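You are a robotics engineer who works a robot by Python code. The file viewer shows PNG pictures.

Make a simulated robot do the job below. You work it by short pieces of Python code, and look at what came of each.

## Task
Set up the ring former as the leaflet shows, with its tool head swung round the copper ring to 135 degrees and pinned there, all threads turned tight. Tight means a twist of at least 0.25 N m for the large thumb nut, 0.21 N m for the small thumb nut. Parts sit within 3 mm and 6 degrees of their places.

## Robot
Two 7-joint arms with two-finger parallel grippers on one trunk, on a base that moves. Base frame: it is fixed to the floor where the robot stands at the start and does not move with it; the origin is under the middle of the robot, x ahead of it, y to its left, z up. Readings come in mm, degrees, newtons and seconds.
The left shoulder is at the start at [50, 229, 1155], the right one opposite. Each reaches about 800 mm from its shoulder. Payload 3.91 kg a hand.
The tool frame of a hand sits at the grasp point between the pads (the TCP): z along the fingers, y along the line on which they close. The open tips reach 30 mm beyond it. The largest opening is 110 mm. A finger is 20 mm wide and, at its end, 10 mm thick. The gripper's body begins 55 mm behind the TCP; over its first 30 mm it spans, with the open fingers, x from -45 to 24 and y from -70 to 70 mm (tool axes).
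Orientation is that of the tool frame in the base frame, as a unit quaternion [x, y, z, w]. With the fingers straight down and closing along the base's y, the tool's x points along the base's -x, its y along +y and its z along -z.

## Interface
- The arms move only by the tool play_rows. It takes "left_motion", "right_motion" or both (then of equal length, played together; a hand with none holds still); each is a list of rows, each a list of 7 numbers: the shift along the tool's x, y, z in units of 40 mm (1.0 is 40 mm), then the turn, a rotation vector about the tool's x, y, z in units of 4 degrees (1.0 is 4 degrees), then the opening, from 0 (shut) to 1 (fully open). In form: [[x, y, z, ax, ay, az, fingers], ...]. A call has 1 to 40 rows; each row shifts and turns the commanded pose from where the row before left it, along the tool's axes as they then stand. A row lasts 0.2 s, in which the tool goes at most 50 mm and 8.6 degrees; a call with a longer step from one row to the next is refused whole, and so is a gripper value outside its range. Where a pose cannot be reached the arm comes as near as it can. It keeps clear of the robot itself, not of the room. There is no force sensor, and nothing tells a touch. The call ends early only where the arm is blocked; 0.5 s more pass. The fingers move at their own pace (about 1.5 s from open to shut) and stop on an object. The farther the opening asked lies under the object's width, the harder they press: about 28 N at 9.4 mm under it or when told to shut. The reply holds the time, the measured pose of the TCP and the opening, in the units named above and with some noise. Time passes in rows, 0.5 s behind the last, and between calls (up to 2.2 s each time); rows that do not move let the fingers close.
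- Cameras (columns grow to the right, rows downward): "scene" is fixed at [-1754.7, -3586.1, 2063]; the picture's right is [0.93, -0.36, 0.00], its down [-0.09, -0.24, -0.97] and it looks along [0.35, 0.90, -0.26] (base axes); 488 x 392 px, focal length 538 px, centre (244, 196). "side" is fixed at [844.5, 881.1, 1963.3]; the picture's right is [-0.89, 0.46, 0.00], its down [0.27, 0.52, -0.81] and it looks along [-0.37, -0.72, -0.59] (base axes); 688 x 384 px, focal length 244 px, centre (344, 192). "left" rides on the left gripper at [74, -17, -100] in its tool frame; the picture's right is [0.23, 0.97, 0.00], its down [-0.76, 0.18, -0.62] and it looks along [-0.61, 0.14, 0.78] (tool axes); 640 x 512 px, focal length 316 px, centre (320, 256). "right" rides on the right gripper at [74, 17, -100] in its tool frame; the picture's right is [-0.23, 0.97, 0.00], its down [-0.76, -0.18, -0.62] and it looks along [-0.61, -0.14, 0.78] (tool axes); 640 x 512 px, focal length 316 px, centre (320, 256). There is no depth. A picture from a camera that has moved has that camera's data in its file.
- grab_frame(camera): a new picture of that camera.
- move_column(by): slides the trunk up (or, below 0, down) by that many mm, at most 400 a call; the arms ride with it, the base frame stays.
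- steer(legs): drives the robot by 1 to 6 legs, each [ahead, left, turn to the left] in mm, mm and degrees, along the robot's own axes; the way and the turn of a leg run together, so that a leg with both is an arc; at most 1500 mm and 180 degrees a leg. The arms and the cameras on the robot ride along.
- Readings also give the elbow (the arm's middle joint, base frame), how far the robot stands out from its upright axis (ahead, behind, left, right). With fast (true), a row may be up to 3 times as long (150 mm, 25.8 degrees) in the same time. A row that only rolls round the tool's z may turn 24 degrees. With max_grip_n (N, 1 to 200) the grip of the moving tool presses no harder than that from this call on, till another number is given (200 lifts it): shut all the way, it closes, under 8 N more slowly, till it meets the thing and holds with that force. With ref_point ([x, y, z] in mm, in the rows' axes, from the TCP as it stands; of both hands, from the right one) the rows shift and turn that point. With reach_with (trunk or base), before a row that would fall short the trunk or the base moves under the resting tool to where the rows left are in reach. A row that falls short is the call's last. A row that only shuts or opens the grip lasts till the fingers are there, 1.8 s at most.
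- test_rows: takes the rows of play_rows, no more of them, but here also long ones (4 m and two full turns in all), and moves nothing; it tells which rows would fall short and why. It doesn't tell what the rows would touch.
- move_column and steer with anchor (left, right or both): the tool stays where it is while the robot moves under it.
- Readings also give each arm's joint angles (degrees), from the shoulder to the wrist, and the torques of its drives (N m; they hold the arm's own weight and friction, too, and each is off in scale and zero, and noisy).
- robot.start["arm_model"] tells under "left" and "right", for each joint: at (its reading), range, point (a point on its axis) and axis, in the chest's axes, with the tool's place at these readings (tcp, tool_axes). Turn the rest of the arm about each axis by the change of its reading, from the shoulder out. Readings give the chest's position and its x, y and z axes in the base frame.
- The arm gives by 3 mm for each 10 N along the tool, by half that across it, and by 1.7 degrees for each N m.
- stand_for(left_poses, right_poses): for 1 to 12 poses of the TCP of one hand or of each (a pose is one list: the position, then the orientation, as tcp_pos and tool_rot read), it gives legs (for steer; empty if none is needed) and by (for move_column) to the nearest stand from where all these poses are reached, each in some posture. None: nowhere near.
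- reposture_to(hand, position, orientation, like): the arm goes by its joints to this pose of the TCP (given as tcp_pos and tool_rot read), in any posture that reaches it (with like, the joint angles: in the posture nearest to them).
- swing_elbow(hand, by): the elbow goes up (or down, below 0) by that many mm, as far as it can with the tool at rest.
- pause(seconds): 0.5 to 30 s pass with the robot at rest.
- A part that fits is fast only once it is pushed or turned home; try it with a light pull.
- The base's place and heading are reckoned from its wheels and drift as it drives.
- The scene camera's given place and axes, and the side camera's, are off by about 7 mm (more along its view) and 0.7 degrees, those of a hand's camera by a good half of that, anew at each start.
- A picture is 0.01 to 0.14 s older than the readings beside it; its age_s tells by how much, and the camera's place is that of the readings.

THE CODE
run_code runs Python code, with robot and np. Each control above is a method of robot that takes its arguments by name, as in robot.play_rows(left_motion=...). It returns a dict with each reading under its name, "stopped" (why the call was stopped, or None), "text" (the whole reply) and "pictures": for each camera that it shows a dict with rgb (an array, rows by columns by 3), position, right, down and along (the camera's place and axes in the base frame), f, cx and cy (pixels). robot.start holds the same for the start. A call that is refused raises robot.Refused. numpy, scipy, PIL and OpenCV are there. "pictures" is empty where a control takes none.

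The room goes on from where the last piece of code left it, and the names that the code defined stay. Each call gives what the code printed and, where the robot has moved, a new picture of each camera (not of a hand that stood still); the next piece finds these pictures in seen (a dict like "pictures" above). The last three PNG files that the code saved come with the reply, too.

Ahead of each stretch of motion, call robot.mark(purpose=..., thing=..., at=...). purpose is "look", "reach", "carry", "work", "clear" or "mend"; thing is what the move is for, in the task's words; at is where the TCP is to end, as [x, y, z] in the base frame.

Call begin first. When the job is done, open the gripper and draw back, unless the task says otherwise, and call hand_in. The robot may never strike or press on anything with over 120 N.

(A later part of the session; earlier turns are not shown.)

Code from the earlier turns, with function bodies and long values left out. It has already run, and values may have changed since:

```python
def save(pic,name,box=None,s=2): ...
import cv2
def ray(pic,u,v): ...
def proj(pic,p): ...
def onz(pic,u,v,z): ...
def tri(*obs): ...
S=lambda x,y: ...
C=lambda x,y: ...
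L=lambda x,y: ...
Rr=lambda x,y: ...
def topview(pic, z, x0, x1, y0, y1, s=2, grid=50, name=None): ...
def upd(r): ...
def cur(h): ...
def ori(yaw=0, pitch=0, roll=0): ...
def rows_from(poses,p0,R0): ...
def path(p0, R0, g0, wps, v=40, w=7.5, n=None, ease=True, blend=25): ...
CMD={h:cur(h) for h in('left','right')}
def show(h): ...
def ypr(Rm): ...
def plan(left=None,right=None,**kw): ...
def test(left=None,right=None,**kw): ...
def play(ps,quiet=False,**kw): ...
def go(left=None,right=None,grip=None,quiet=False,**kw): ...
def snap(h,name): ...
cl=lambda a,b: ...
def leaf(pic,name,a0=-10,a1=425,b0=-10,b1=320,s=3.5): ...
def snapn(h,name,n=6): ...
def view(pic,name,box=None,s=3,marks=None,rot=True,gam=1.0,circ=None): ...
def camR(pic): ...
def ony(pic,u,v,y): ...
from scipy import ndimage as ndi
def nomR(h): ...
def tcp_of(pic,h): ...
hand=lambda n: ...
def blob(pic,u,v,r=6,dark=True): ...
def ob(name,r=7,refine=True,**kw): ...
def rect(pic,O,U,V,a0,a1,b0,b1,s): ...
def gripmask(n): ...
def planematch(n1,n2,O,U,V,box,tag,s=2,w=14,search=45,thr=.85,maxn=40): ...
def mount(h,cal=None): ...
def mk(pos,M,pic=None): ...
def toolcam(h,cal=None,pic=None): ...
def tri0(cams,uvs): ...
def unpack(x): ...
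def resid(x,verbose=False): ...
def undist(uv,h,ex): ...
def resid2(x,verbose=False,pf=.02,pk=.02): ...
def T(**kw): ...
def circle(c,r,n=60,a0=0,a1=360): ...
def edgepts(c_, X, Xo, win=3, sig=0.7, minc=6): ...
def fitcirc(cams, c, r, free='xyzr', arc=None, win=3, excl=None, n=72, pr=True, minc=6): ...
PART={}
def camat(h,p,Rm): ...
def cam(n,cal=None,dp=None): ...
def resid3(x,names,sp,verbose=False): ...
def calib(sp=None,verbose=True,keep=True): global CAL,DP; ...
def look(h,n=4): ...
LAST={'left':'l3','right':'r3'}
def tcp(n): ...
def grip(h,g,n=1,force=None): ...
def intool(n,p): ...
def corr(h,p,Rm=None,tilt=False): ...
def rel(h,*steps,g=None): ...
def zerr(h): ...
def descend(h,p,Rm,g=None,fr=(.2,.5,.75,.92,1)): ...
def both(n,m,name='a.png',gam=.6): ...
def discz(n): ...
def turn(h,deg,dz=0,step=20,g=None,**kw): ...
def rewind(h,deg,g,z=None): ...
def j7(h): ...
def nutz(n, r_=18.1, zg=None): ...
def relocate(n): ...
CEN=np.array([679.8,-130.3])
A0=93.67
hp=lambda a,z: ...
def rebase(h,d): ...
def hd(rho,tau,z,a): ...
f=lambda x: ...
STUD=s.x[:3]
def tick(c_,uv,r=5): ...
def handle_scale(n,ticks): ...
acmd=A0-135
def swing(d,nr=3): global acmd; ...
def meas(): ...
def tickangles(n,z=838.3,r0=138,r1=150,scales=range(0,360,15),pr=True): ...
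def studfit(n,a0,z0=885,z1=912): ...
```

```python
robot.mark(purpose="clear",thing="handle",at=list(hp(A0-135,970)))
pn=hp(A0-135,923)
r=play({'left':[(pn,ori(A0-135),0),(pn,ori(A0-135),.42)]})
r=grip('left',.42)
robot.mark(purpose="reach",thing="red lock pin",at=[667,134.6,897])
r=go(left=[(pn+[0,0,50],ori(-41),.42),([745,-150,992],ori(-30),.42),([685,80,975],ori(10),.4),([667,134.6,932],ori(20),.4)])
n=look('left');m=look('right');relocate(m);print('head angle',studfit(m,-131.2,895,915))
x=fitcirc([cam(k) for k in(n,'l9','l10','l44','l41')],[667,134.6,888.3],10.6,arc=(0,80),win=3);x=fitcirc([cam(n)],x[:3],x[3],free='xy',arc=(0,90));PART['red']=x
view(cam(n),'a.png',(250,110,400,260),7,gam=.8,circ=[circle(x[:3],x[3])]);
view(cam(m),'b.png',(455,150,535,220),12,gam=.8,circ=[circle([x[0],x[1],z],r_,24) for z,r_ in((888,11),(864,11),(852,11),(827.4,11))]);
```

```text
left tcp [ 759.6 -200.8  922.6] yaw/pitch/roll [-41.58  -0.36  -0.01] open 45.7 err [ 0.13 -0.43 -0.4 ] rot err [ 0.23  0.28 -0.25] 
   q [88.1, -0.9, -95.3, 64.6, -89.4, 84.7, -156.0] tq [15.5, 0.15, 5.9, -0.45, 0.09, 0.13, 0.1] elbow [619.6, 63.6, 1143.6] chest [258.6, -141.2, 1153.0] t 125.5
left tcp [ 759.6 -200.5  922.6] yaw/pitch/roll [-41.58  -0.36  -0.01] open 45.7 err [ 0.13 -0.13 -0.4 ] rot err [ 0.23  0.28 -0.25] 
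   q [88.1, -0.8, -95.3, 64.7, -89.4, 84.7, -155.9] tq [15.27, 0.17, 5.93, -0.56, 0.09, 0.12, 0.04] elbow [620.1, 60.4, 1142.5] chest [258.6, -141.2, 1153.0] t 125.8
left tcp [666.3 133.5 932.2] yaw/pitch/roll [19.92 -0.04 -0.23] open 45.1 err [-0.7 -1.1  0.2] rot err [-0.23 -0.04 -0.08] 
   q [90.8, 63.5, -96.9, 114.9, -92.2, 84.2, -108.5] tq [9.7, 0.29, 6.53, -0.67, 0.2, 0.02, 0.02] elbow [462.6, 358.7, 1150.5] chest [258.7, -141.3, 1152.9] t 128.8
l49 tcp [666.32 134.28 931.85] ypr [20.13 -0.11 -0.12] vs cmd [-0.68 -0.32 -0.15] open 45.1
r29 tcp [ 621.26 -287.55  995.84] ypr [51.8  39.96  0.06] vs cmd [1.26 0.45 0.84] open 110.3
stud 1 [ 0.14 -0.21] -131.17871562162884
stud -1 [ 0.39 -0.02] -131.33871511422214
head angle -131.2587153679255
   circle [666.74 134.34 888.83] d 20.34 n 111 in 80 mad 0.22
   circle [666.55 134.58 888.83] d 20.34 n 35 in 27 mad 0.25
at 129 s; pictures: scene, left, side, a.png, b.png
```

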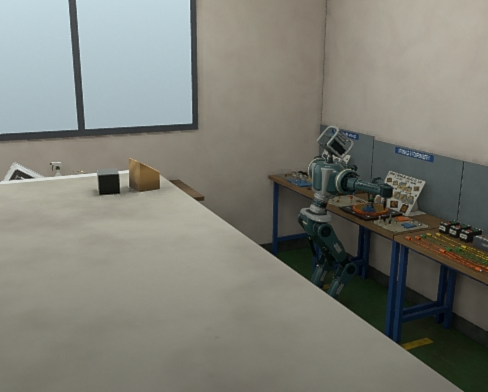

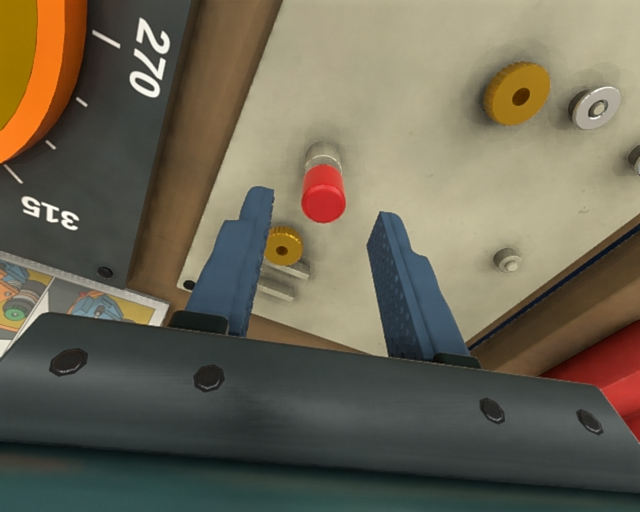

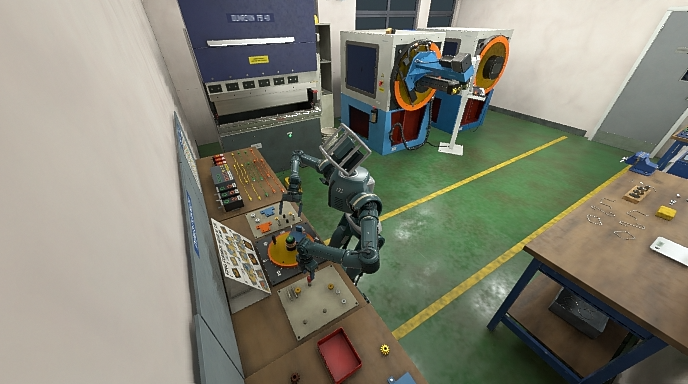

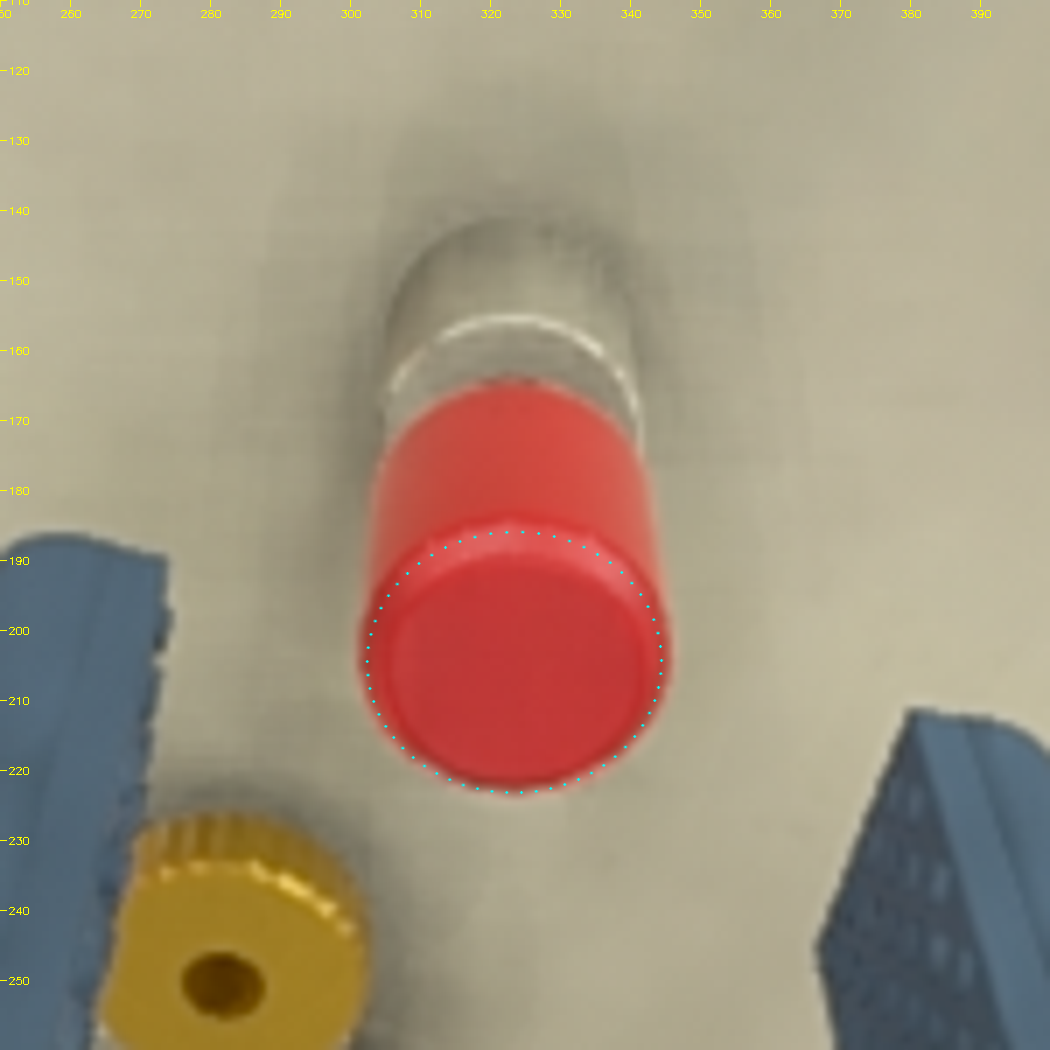

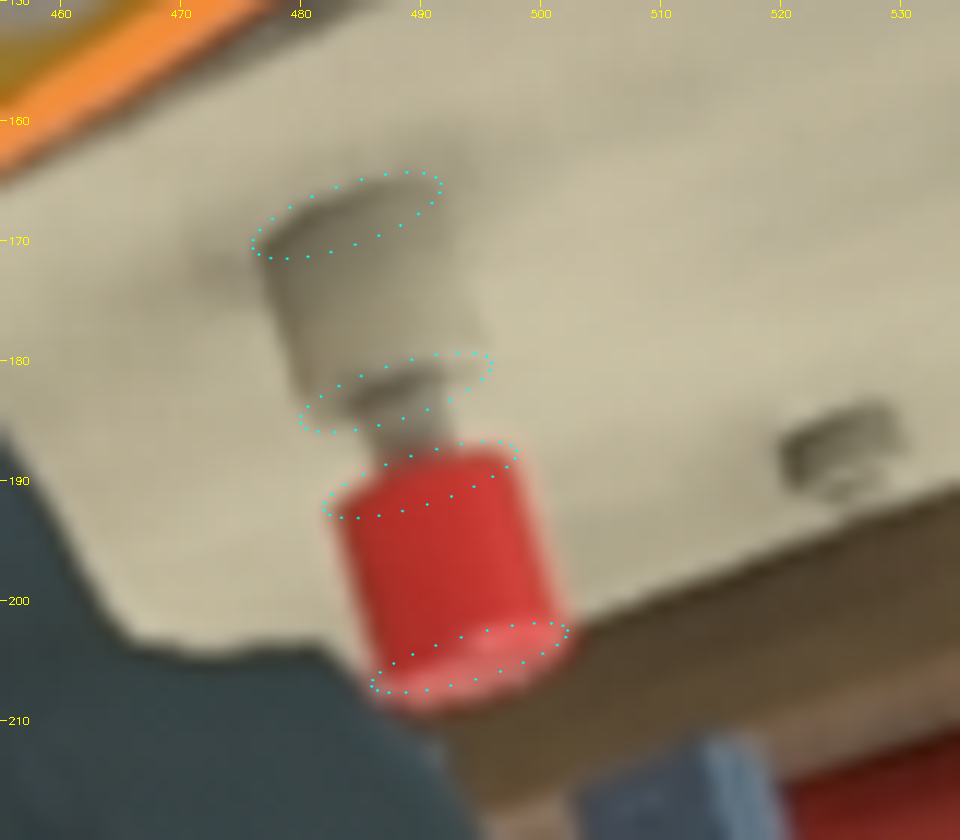

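```python
r=descend('left',[667,134.8,898],ori(20),fr=(.25,.6,.88,1))
n=look('left'); x=fitcirc([cam(n)],PART['red'][:3],10.2,free='xy',arc=(0,80),win=4); it=intool(n,x[:3]);print(it)
HOLE=hd(111.9,0,858.2,48.75);print(HOLE)
if np.hypot(*it[:2])<2 and abs(zerr('left'))<2.5:
    r=grip('left',0)
    robot.mark(purpose="carry",thing="red lock pin",at=[HOLE[0],HOLE[1],892])
    p=CMD['left'][0]
    r=go(left=[(p+[0,0,42],ori(20)),(p+[15,-25,68],ori(27)),([745,-30,968],ori(47)),([HOLE[0],HOLE[1],960],ori(49))],v=32)
    n=look('left');m=look('right')
    view(cam(n),'a.png',(270,110,380,280),7,gam=.7,circ=[circle(HOLE,5.3,24)]);view(cam(m),'b.png',(300,140,440,280),7,gam=.7,circ=[circle(HOLE,5.3,24)])
```

```text
left tcp [668.3 133.6 897.2] yaw/pitch/roll [19.92 -0.13 -0.09] open 45.1 err [ 1.3 -1.2 -0.8] rot err [-0.13  0.09 -0.08] 
   q [89.9, 62.6, -101.7, 113.8, -94.7, 79.2, -108.4] tq [10.29, 0.58, 6.6, -0.06, 0.14, 0.2, -0.01] elbow [468.1, 353.7, 1145.3] chest [259.1, -141.6, 1150.1] t 130.0
l50 tcp [668.08 134.22 897.32] ypr [19.95 -0.15  0.01] vs cmd [ 1.08 -0.58 -0.68] open 45.1
   circle [667.22 134.36 888.83] d 20.40 n 31 in 27 mad 0.10
[0.74 0.43 8.5 ]
[753.58 -46.17 858.2 ]
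left tcp [668.3 133.7 897.6] yaw/pitch/roll [19.92 -0.04 -0.23] open 20.5 err [ 1.3 -1.1 -0.4] rot err [-0.23 -0.04 -0.08] 
   q [89.8, 62.6, -101.6, 113.8, -94.8, 79.2, -108.4] tq [9.7, -0.07, 6.05, -0.22, 0.07, 0.14, 0.08] elbow [468.1, 353.7, 1145.3] chest [259.0, -141.6, 1150.4] t 130.7
left tcp [754.9 -47.3 960.4] yaw/pitch/roll [49.03  0.21 -0.1 ] open 20.5 err [ 1.32 -1.13  0.4 ] rot err [ 0.1  -0.21  0.03] 
   q [93.4, 26.5, -95.4, 88.7, -87.1, 86.1, -69.2] tq [14.17, 0.1, 6.83, -0.88, -0.02, 0.03, 0.01] elbow [597.1, 205.4, 1172.5] chest [259.1, -142.8, 1155.7] t 133.0
l51 tcp [754.62 -46.98 960.39] ypr [49.03  0.16 -0.15] vs cmd [ 1.04 -0.81  0.39] open 20.5
r30 tcp [ 621.14 -287.24  995.83] ypr [51.82 39.94  0.05] vs cmd [1.14 0.76 0.83] open 110.3
at 133 s; pictures: scene, left, side, a.png, b.png
```

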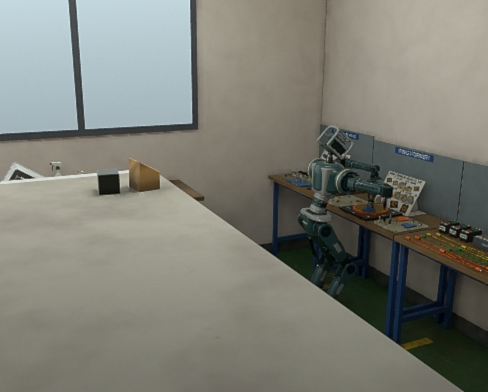

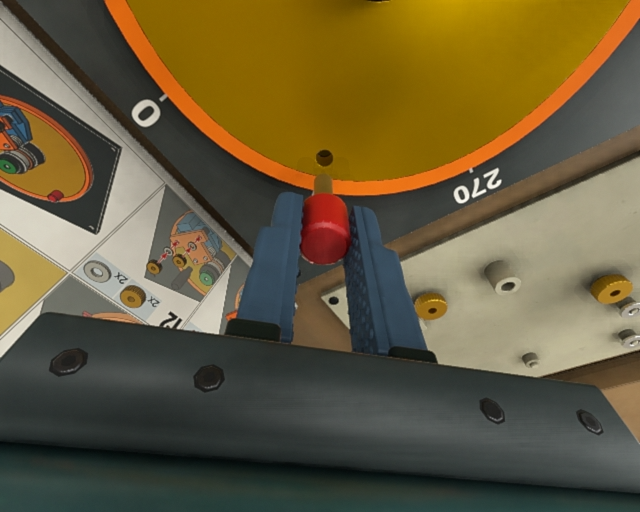

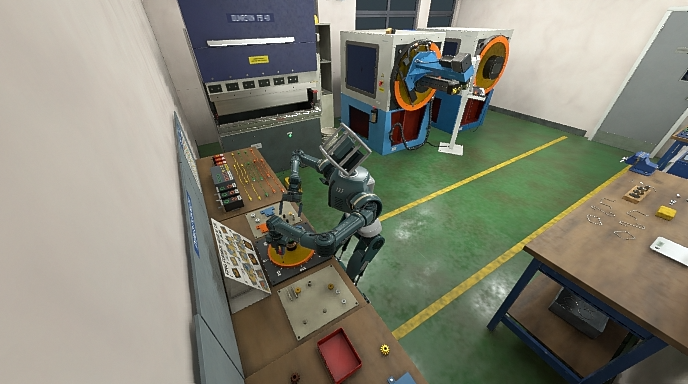

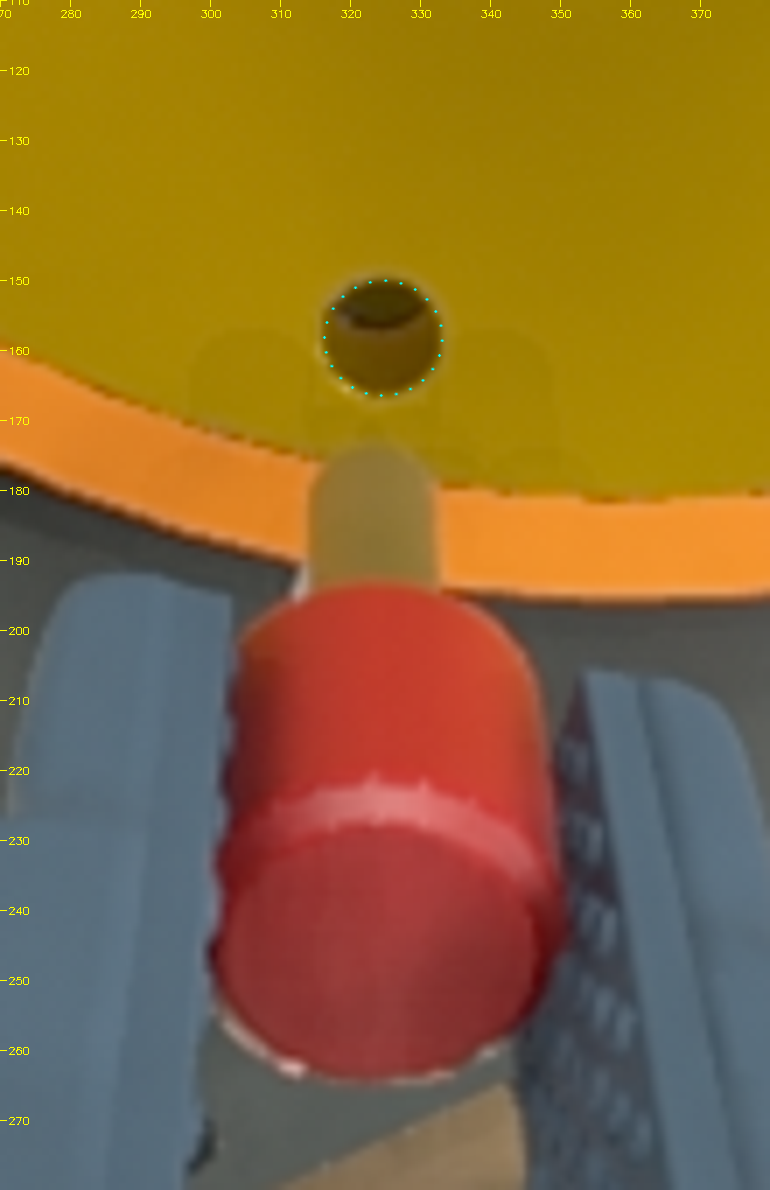

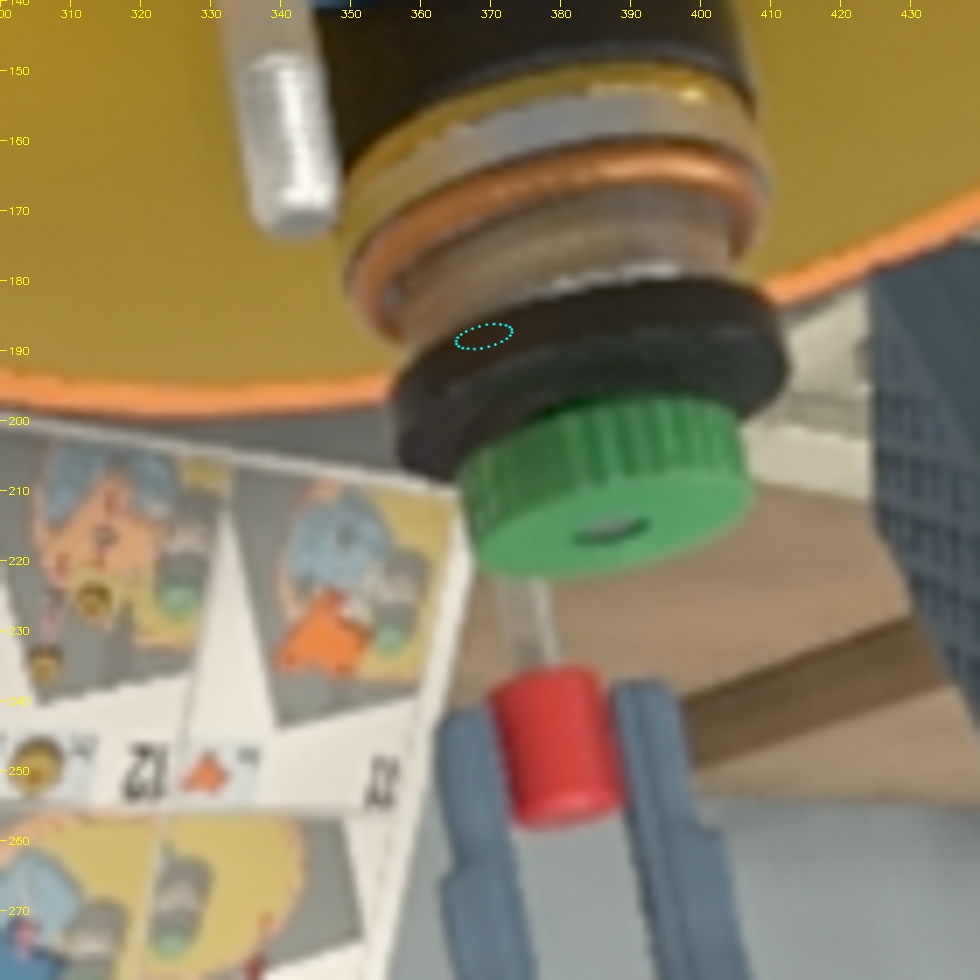

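```python
n='l51';c_=cam(n);pt,Rt=tcp(n)
ho=fitcirc([c_],HOLE,5.3,free='xyr',win=2);print('hole in tool',intool(n,ho[:3]))
top=fitcirc([c_],pt+Rt.apply([.7,0,7.5]),9,free='xyr',win=3);print('top',intool(n,top[:3]))
top=fitcirc([c_],pt+Rt.apply([.7,0,8.5]),10.2,free='xy',arc=(0,60),win=3);print('top',intool(n,top[:3]))
hb=fitcirc([c_],pt+Rt.apply([.7,0,32.3]),10.5,free='xy',arc=(180,60),win=3);print('head bottom',intool(n,hb[:3]))
for L_,r_ in((70,4),(66,4),(64,4),(62,4)):
    tp=fitcirc([c_],pt+Rt.apply([.7,0,L_]),r_,free='xy',arc=(180,50),win=4,pr=False);print('tip',intool(n,tp[:3]))
view(c_,'a.png',(290,135,360,215),14,gam=.7,circ=[circle(pt+Rt.apply([.7,0,z]),r_,24) for z,r_ in((66,4),(64,5),(32.3,10.5))]+[circle(ho[:3],ho[3],24)]);
```

```text
circle [753.61 -46.23 858.2 ] d 10.62 n 72 in 71 mad 0.08
hole in tool [  0.39   1.52 102.18]
   circle [754.36 -47.82 952.88] d 18.13 n 66 in 52 mad 0.24
top [ 0.82 -0.33  7.5 ]
   circle [753.81 -48.11 951.88] d 20.40 n 21 in 19 mad 0.25
top [ 1.41 -0.1   8.5 ]
   circle [753.75 -47.63 928.08] d 21.00 n 18 in 15 mad 0.11
head bottom [ 1.15  0.32 32.3 ]
tip [ 0.06  0.33 70.  ]
tip [ 1.75 -0.07 66.  ]
tip [ 2.62 -0.25 64.  ]
tip [ 3.44 -0.5  61.99]
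at 133 s; pictures: a.png
```

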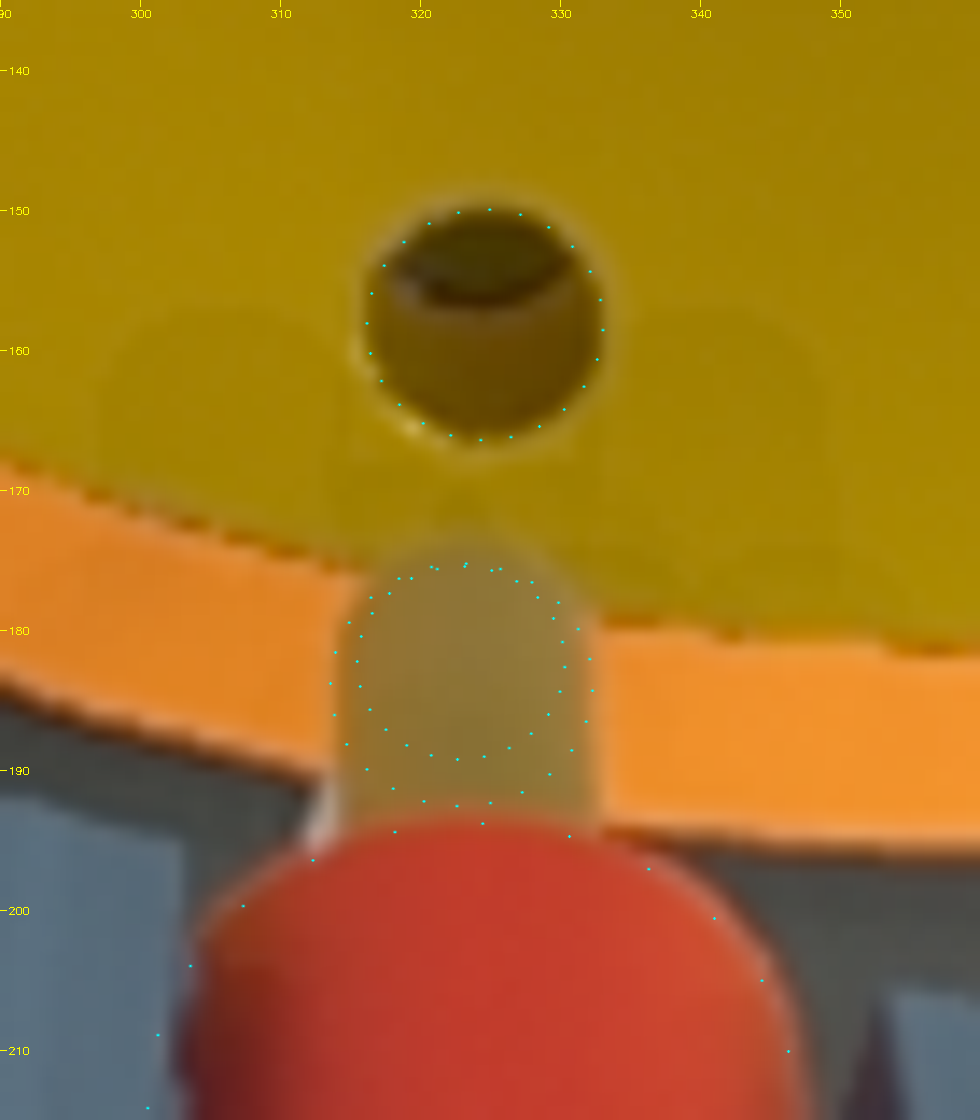

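```python
tip=pt+Rt.apply([.8,.1,69]); d=ho[:3]-tip; print(d)
r=play({'left':rel('left',(d[0]*.6,d[1]*.6,-9),(d[0]*.4,d[1]*.4,-12),(0,0,-7),(0,0,-3.5),(0,0,-3),(0,0,-3),(0,0,-3))})
n=look('left')
if zerr('left')<2:
    r=play({'left':rel('left',(0,0,-5),(0,0,-4),(0,0,-3),(0,0,-3),(0,0,-3))})
    n=look('left')
    if zerr('left')<2:
        r=play({'left':rel('left',(0,0,-4),(0,0,-4),(0,0,-3))})
        n=look('left')
view(cam(n),'a.png',(270,130,380,280),7,gam=.7);
```

```text
[ -0.68   1.26 -33.18]
left tcp [753.8 -44.7 918.2] yaw/pitch/roll [48.93  0.31 -0.14] open 20.5 err [ 0.9   0.21 -1.3 ] rot err [ 0.14 -0.31 -0.07] 
   q [89.4, 26.5, -97.4, 88.4, -90.5, 82.3, -69.1] tq [14.65, -0.49, 6.69, -0.8, 0.03, 0.02, 0.05] elbow [597.4, 207.9, 1148.6] chest [259.1, -142.9, 1155.7] t 134.7
l52 tcp [754.07 -44.94 917.99] ypr [48.95  0.17 -0.12] vs cmd [ 1.17 -0.03 -1.51] open 20.5
left tcp [752.5 -45.3 900.8] yaw/pitch/roll [48.93  0.31 -0.14] open 20.5 err [-0.4  -0.39 -0.7 ] rot err [ 0.14 -0.31 -0.07] 
   q [87.7, 26.2, -98.2, 87.9, -91.9, 80.6, -69.2] tq [14.22, -0.47, 6.64, -0.74, 0.04, 0.17, 0.0] elbow [597.4, 202.3, 1138.6] chest [259.2, -142.9, 1155.7] t 136.1
l53 tcp [752.93 -44.86 900.77] ypr [48.88  0.19 -0.11] vs cmd [ 0.02  0.05 -0.73] open 20.5
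left tcp [752.8 -45.2 895. ] yaw/pitch/roll [48.93  0.27 -0.25] open 20.5 err [-0.1  -0.29  4.5 ] rot err [ 0.04 -0.36 -0.07] 
   q [87.0, 26.0, -98.5, 87.4, -92.5, 80.0, -69.3] tq [10.79, -0.66, 4.3, -1.0, -0.14, -0.28, 0.0] elbow [594.9, 202.5, 1134.2] chest [259.2, -142.5, 1154.3] t 136.8
l54 tcp [753.52 -45.35 894.66] ypr [48.96  0.31 -0.17] vs cmd [ 0.62 -0.44  4.16] open 20.5
at 137 s; pictures: scene, left, side, a.png
```

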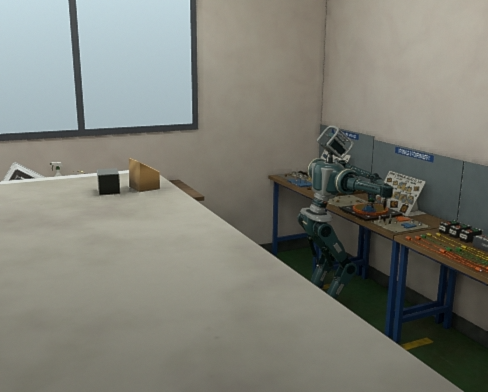

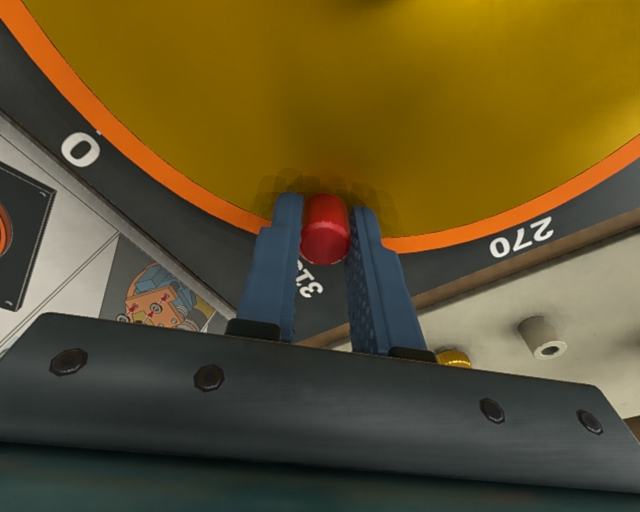

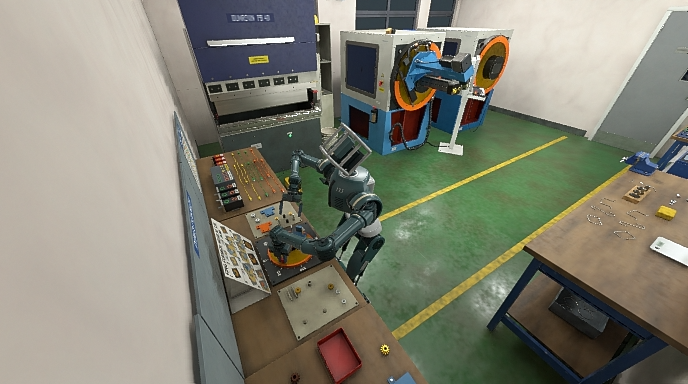

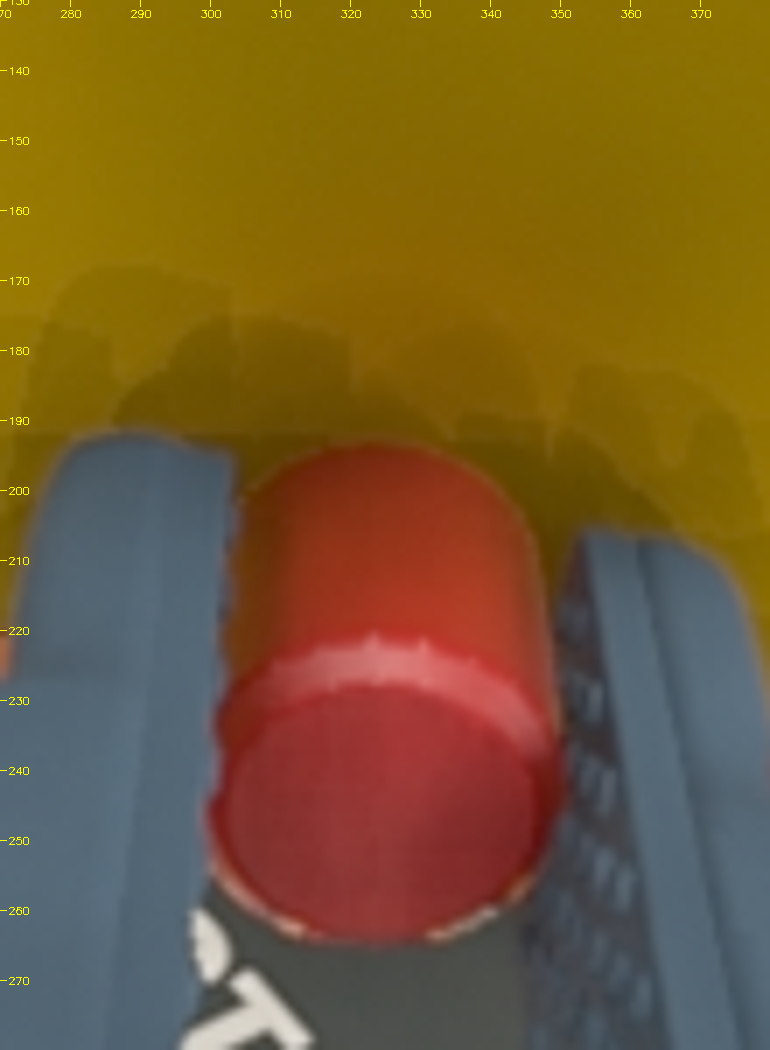

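```python
def line(a,b,n=40): return np.linspace(a,b,n)
c_=cam('l17')
Ls=[line(hd(-175,175,z,3.85),hd(100,175,z,3.85),30) for z in(838.3,824.3)]
view(c_,'a.png',(60,0,260,330),4,gam=.6,circ=Ls)
c_=cam('l18')
view(c_,'b.png',(0,0,260,330),4,gam=.6,circ=Ls)
Ls=[line(hd(-175,-175,z,3.85),hd(175,-175,z,3.85),40) for z in(838.3,824.3)]
view(cam('r3'),'c.png',(60,0,260,200),6,gam=.6,circ=Ls)
print(discz('l54'))
```

```text
[753.41 -45.66 893.9 ]
at 137 s; pictures: a.png, b.png, c.png
```

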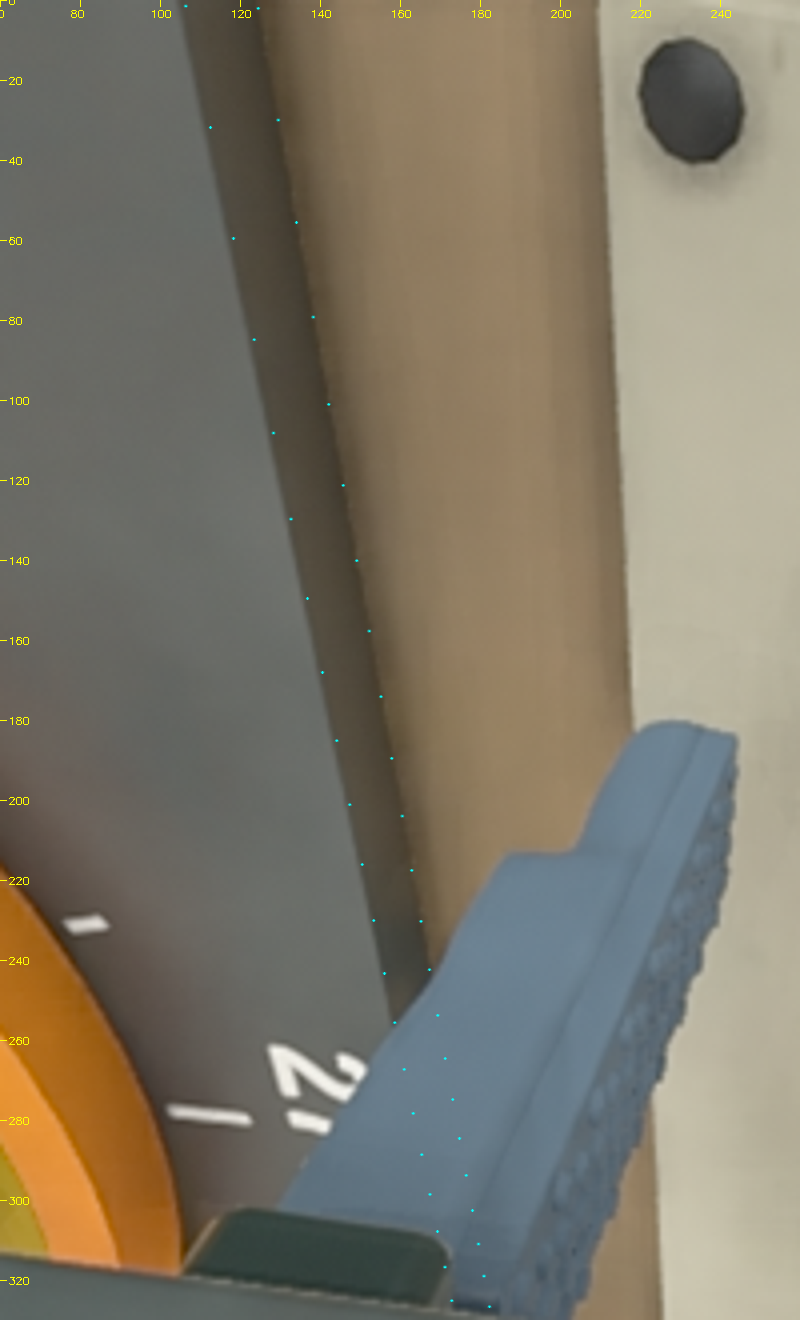

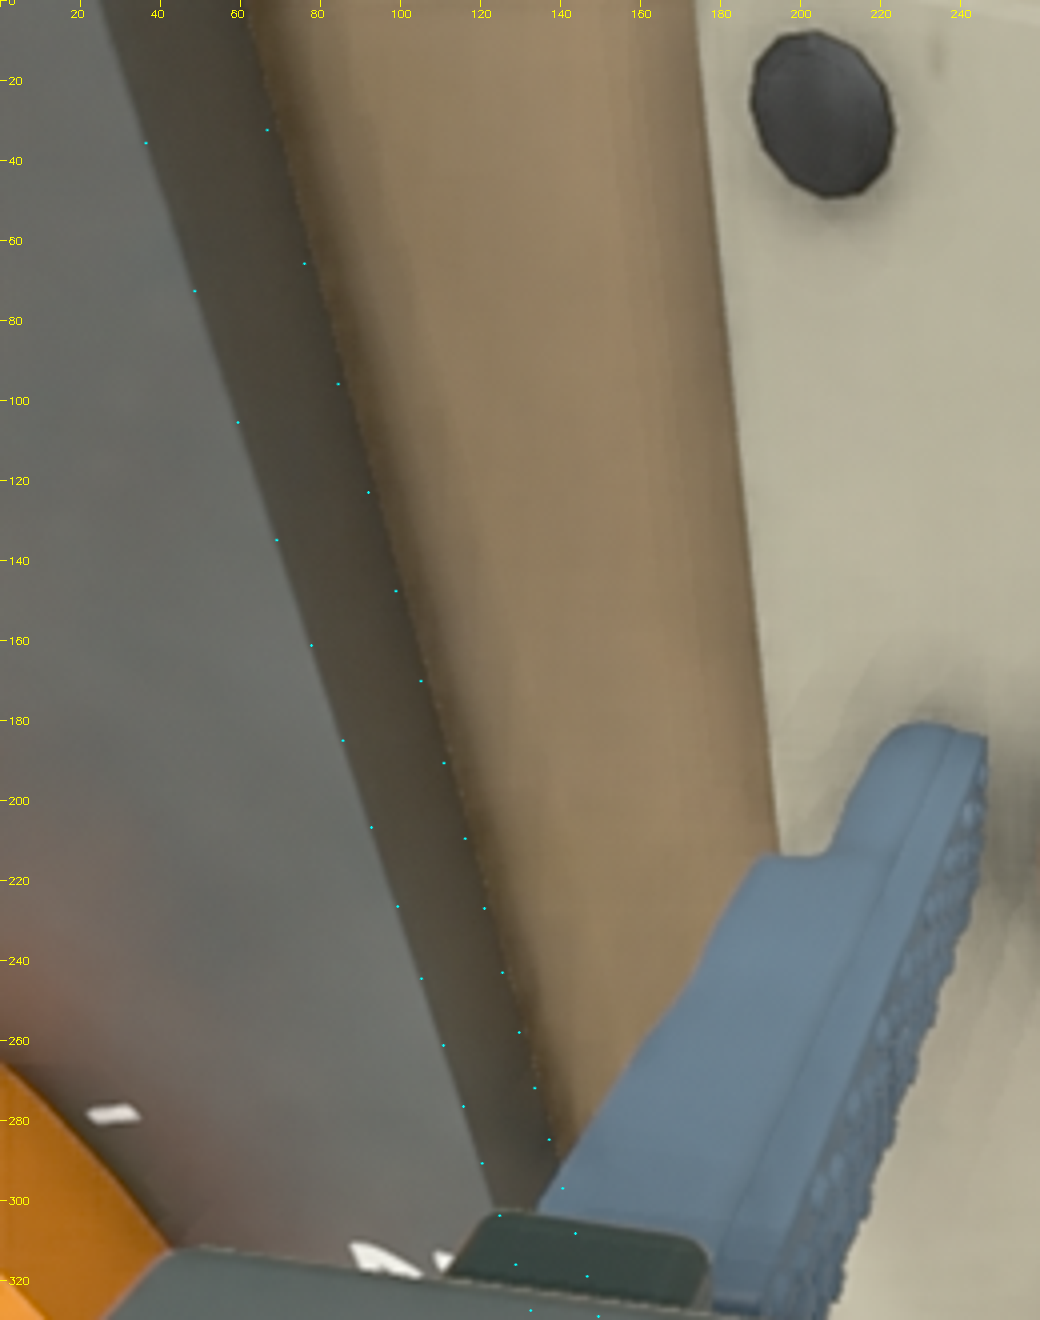

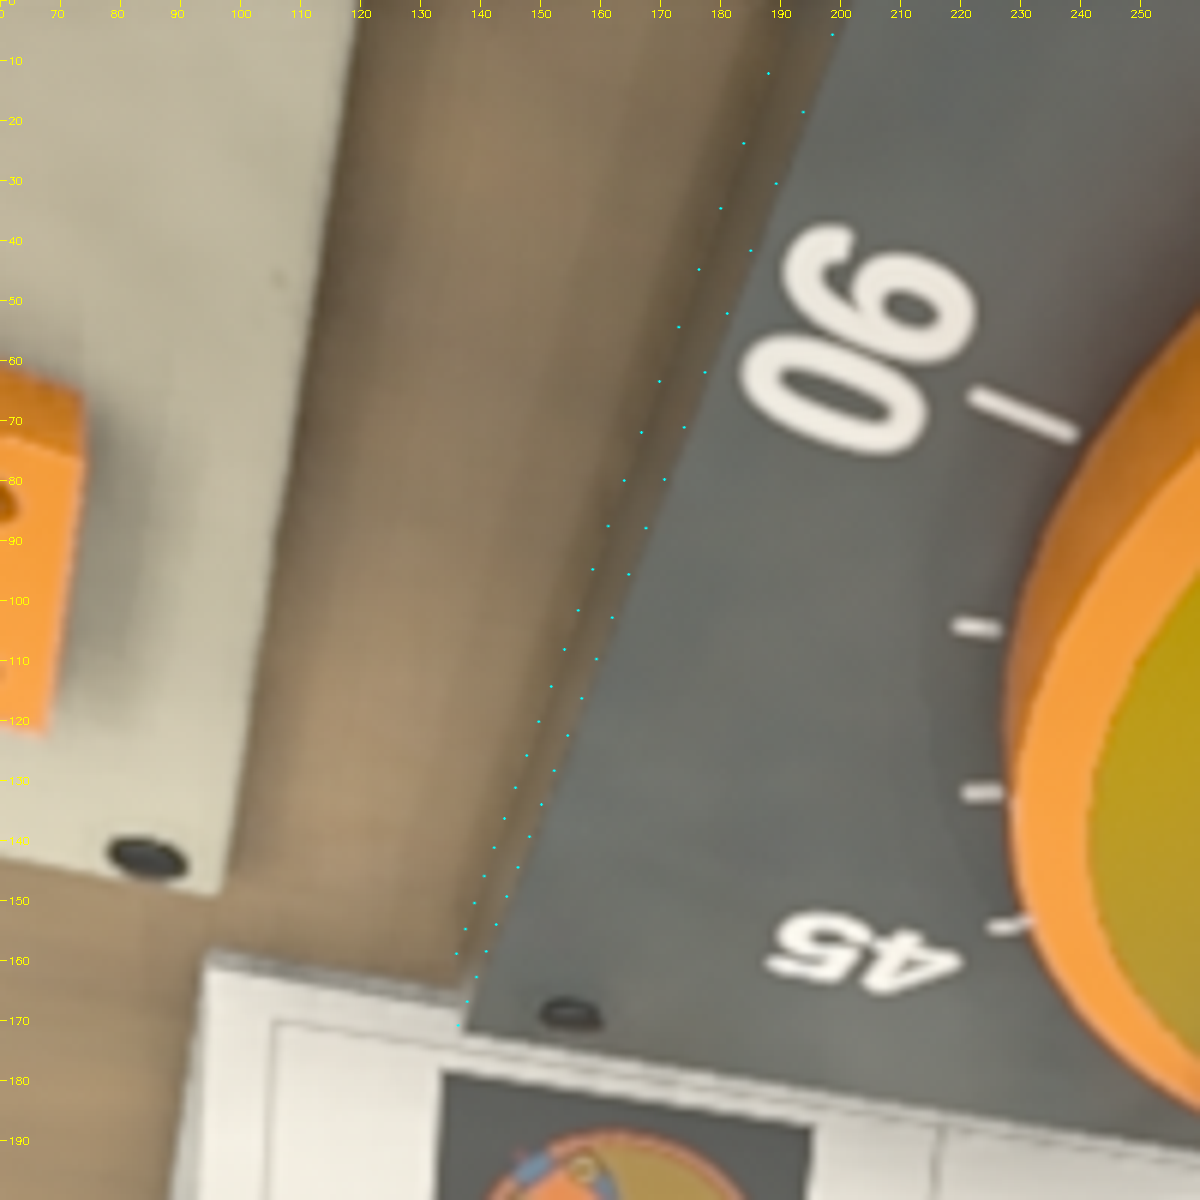

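```python
AH=-131.26
c1=cam('r1')
b1,b2,b3=[onz(c1,*uv,837.4) for uv in((147.7,209.3),(184.5,208.7),(196.5,225.5))]
o=[onz(c1,*uv,835.4) for uv in((250.7,220),(265.8,254.2),(286.6,223.4),(292.5,239.3))]
print(b1,b2,b3,np.linalg.norm(b2-b3)); print(o,np.linalg.norm(o[0]-o[1]),np.linalg.norm(o[2]-o[3]),np.linalg.norm((o[0]+o[1])/2-(o[2]+o[3])/2))
topview(c1,836,540,880,-630,-330,4,name='a.png')
Rw=ori(-56,42); pw=np.array([612,-8,992.])
c=camat('left',pw,Rw); print(c['position'],[proj(c,hd(a,b,z,AH)) for a,b,z in((98,36,931),(98,-36,931),(98,-36,870),(40,16,880),(40,-16,914),(0,0,935))])
WL=[([753,-45,950],ori(45),.36),([700,-10,985],ori(5,15),.2),(pw,Rw,0)]
t=test(left=WL,w=8.4)
```

```text
[ 691.45 -572.28  837.4 ] [ 703.41 -515.16  837.4 ] [ 736.5  -511.17  837.4 ] 33.33841500738104
[array([ 747.43, -421.72,  835.4 ]), array([ 819.97, -420.91,  835.4 ]), array([ 766.67, -366.79,  835.4 ]), array([ 799.5 , -366.18,  835.4 ])] 72.54480244945924 32.830192854894094 54.830498884209284
[ 532.07   78.14 1011.98] [array([200.19, 211.88]), array([156.59, 180.59]), array([174.83, 109.15]), array([260.82, 159.48]), array([242.56, 178.59]), array([290.1 , 214.99])]
every row is in reach
at 137 s; pictures: scene, side, a.png
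```

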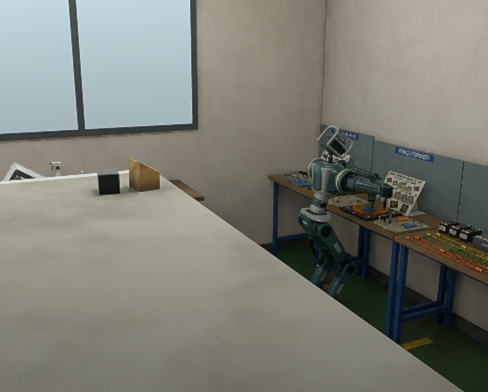

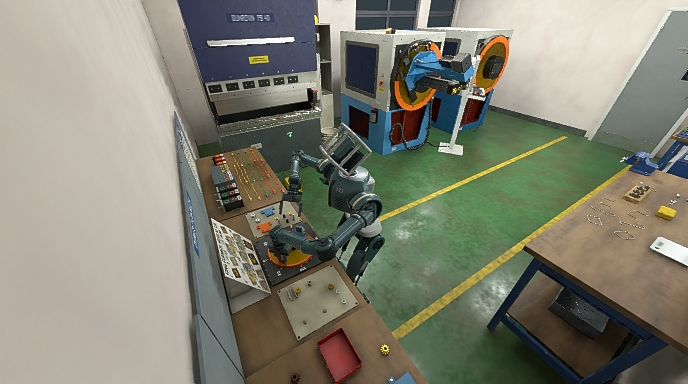

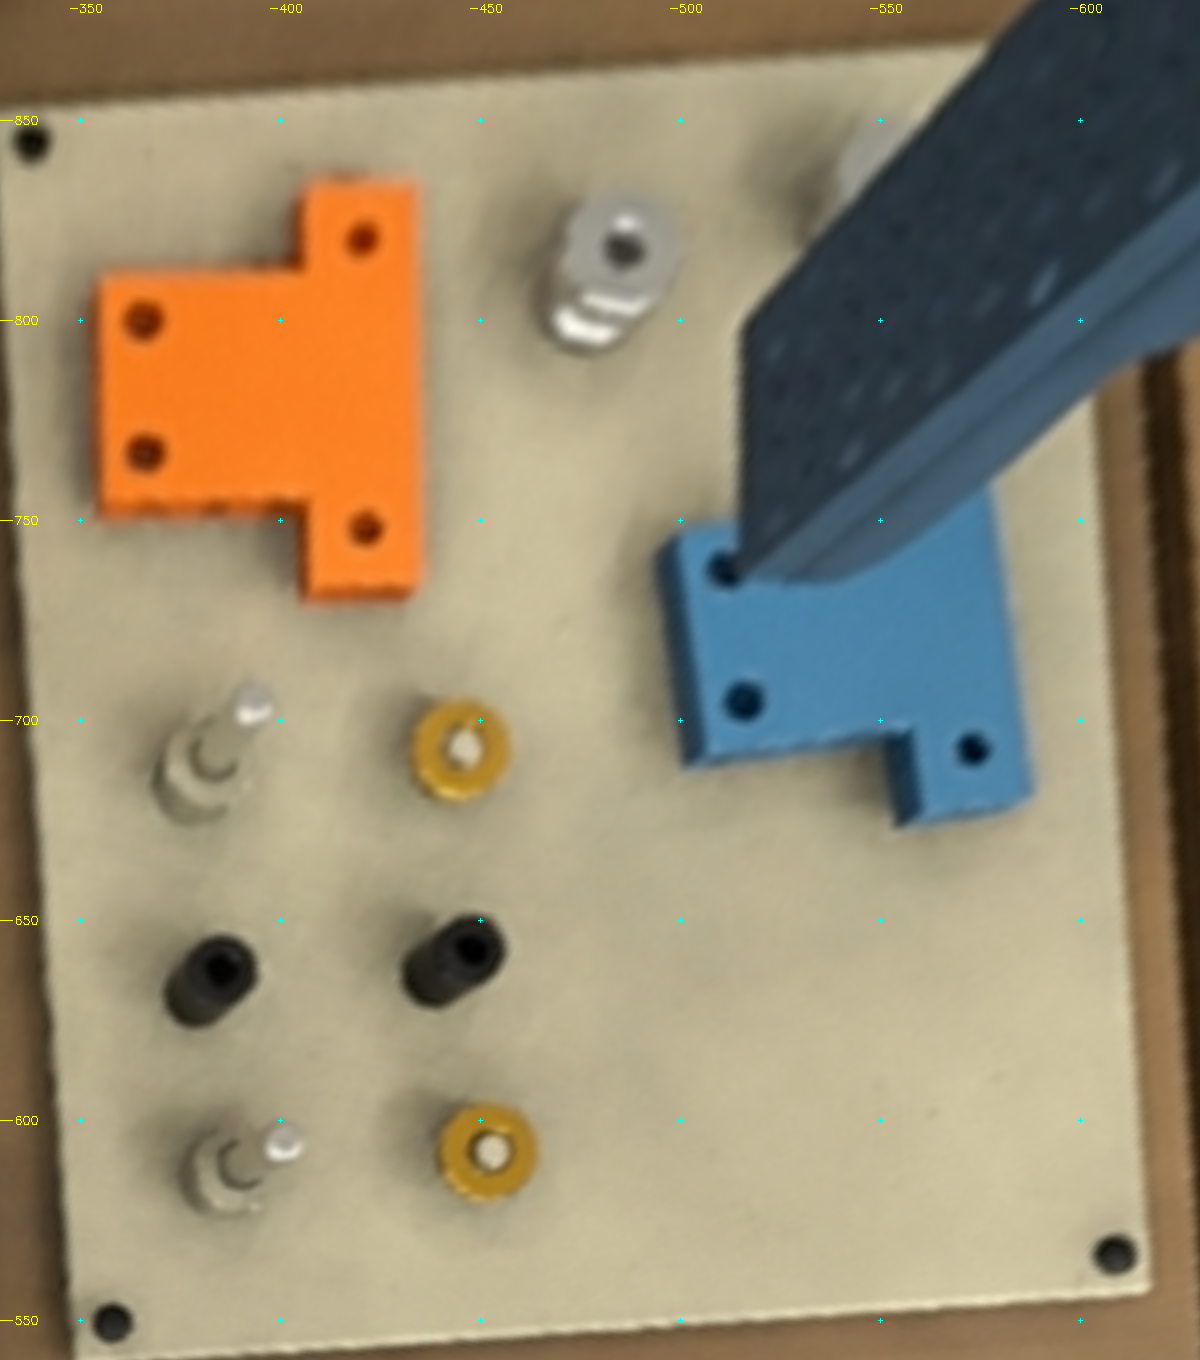

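```python
robot.mark(purpose="clear",thing="red lock pin",at=list(pw))
r=play({'left':[(CMD['left'][0]+[0,0,4],CMD['left'][1],0)]},quiet=True)
r=grip('left',.38)
WL=[([753,-45,950],ori(45),.38),([700,-10,985],ori(5,15),.25),(pw,Rw,0)]
WR=[([660,-400,990],ori(0,22),.85),([715,-525,945],ori(-70,3),.7),([723.2,-539.8,905],ori(-83),.7)]
t=test(left=WL,right=WR,w=8.4)
if 'every' in t['text']:
    robot.mark(purpose="reach",thing="blue plate",at=[723.2,-539.8,859])
    r=go(left=WL,right=WR,w=8.4)
    n=look('left');m=look('right')
    view(cam(m),'a.png',(190,60,470,290),5,gam=.8);view(cam(n),'b.png',(110,70,330,250),6,gam=.7)
```

```text
left tcp [752.9 -45.2 895. ] yaw/pitch/roll [48.93  0.31 -0.14] open 41.6 err [-0.   -0.29  0.5 ] rot err [ 0.14 -0.31 -0.07] 
   q [87.0, 26.0, -98.5, 87.5, -92.5, 80.1, -69.2] tq [14.46, -0.26, 6.7, -0.36, 0.1, 0.1, 0.0] elbow [595.6, 204.3, 1138.1] chest [258.7, -142.5, 1153.9] t 138.0
every row is in reach
left tcp [612.7  -7.2 991.1] yaw/pitch/roll [-55.89  42.09   0.18] open 0.0 err [ 0.7  0.8 -0.9] rot err [ 0.   -0.16  0.23] 
   q [92.8, 71.5, -97.8, 142.9, -108.3, 46.1, -158.1] tq [6.48, 0.18, 5.5, 0.04, -0.15, -0.5, 0.07] elbow [426.3, 375.7, 1152.3] chest [259.6, -141.8, 1152.1] t 142.1
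right tcp [ 723.  -540.8  902.9] yaw/pitch/roll [-83.03  -0.     0.  ] open 77.2 err [-0.2 -1.  -2.1] rot err [-0.   -0.   -0.03] 
   q [82.5, 67.3, -90.5, 92.4, -93.2, 82.8, -71.7] tq [10.37, 0.65, 6.51, -0.08, -0.07, -0.05, -0.09] elbow [446.3, -650.0, 1133.1] chest [259.6, -141.8, 1152.1] t 142.1
l55 tcp [612.93  -6.89 991.35] ypr [-55.85  42.12   0.21] vs cmd [ 0.93  1.11 -0.65] open 0.0
r31 tcp [ 723.4  -540.12  902.85] ypr [-83.01  -0.03  -0.07] vs cmd [ 0.2  -0.32 -2.15] open 77.2
at 142 s; pictures: scene, right, left, side, a.png, b.png
```

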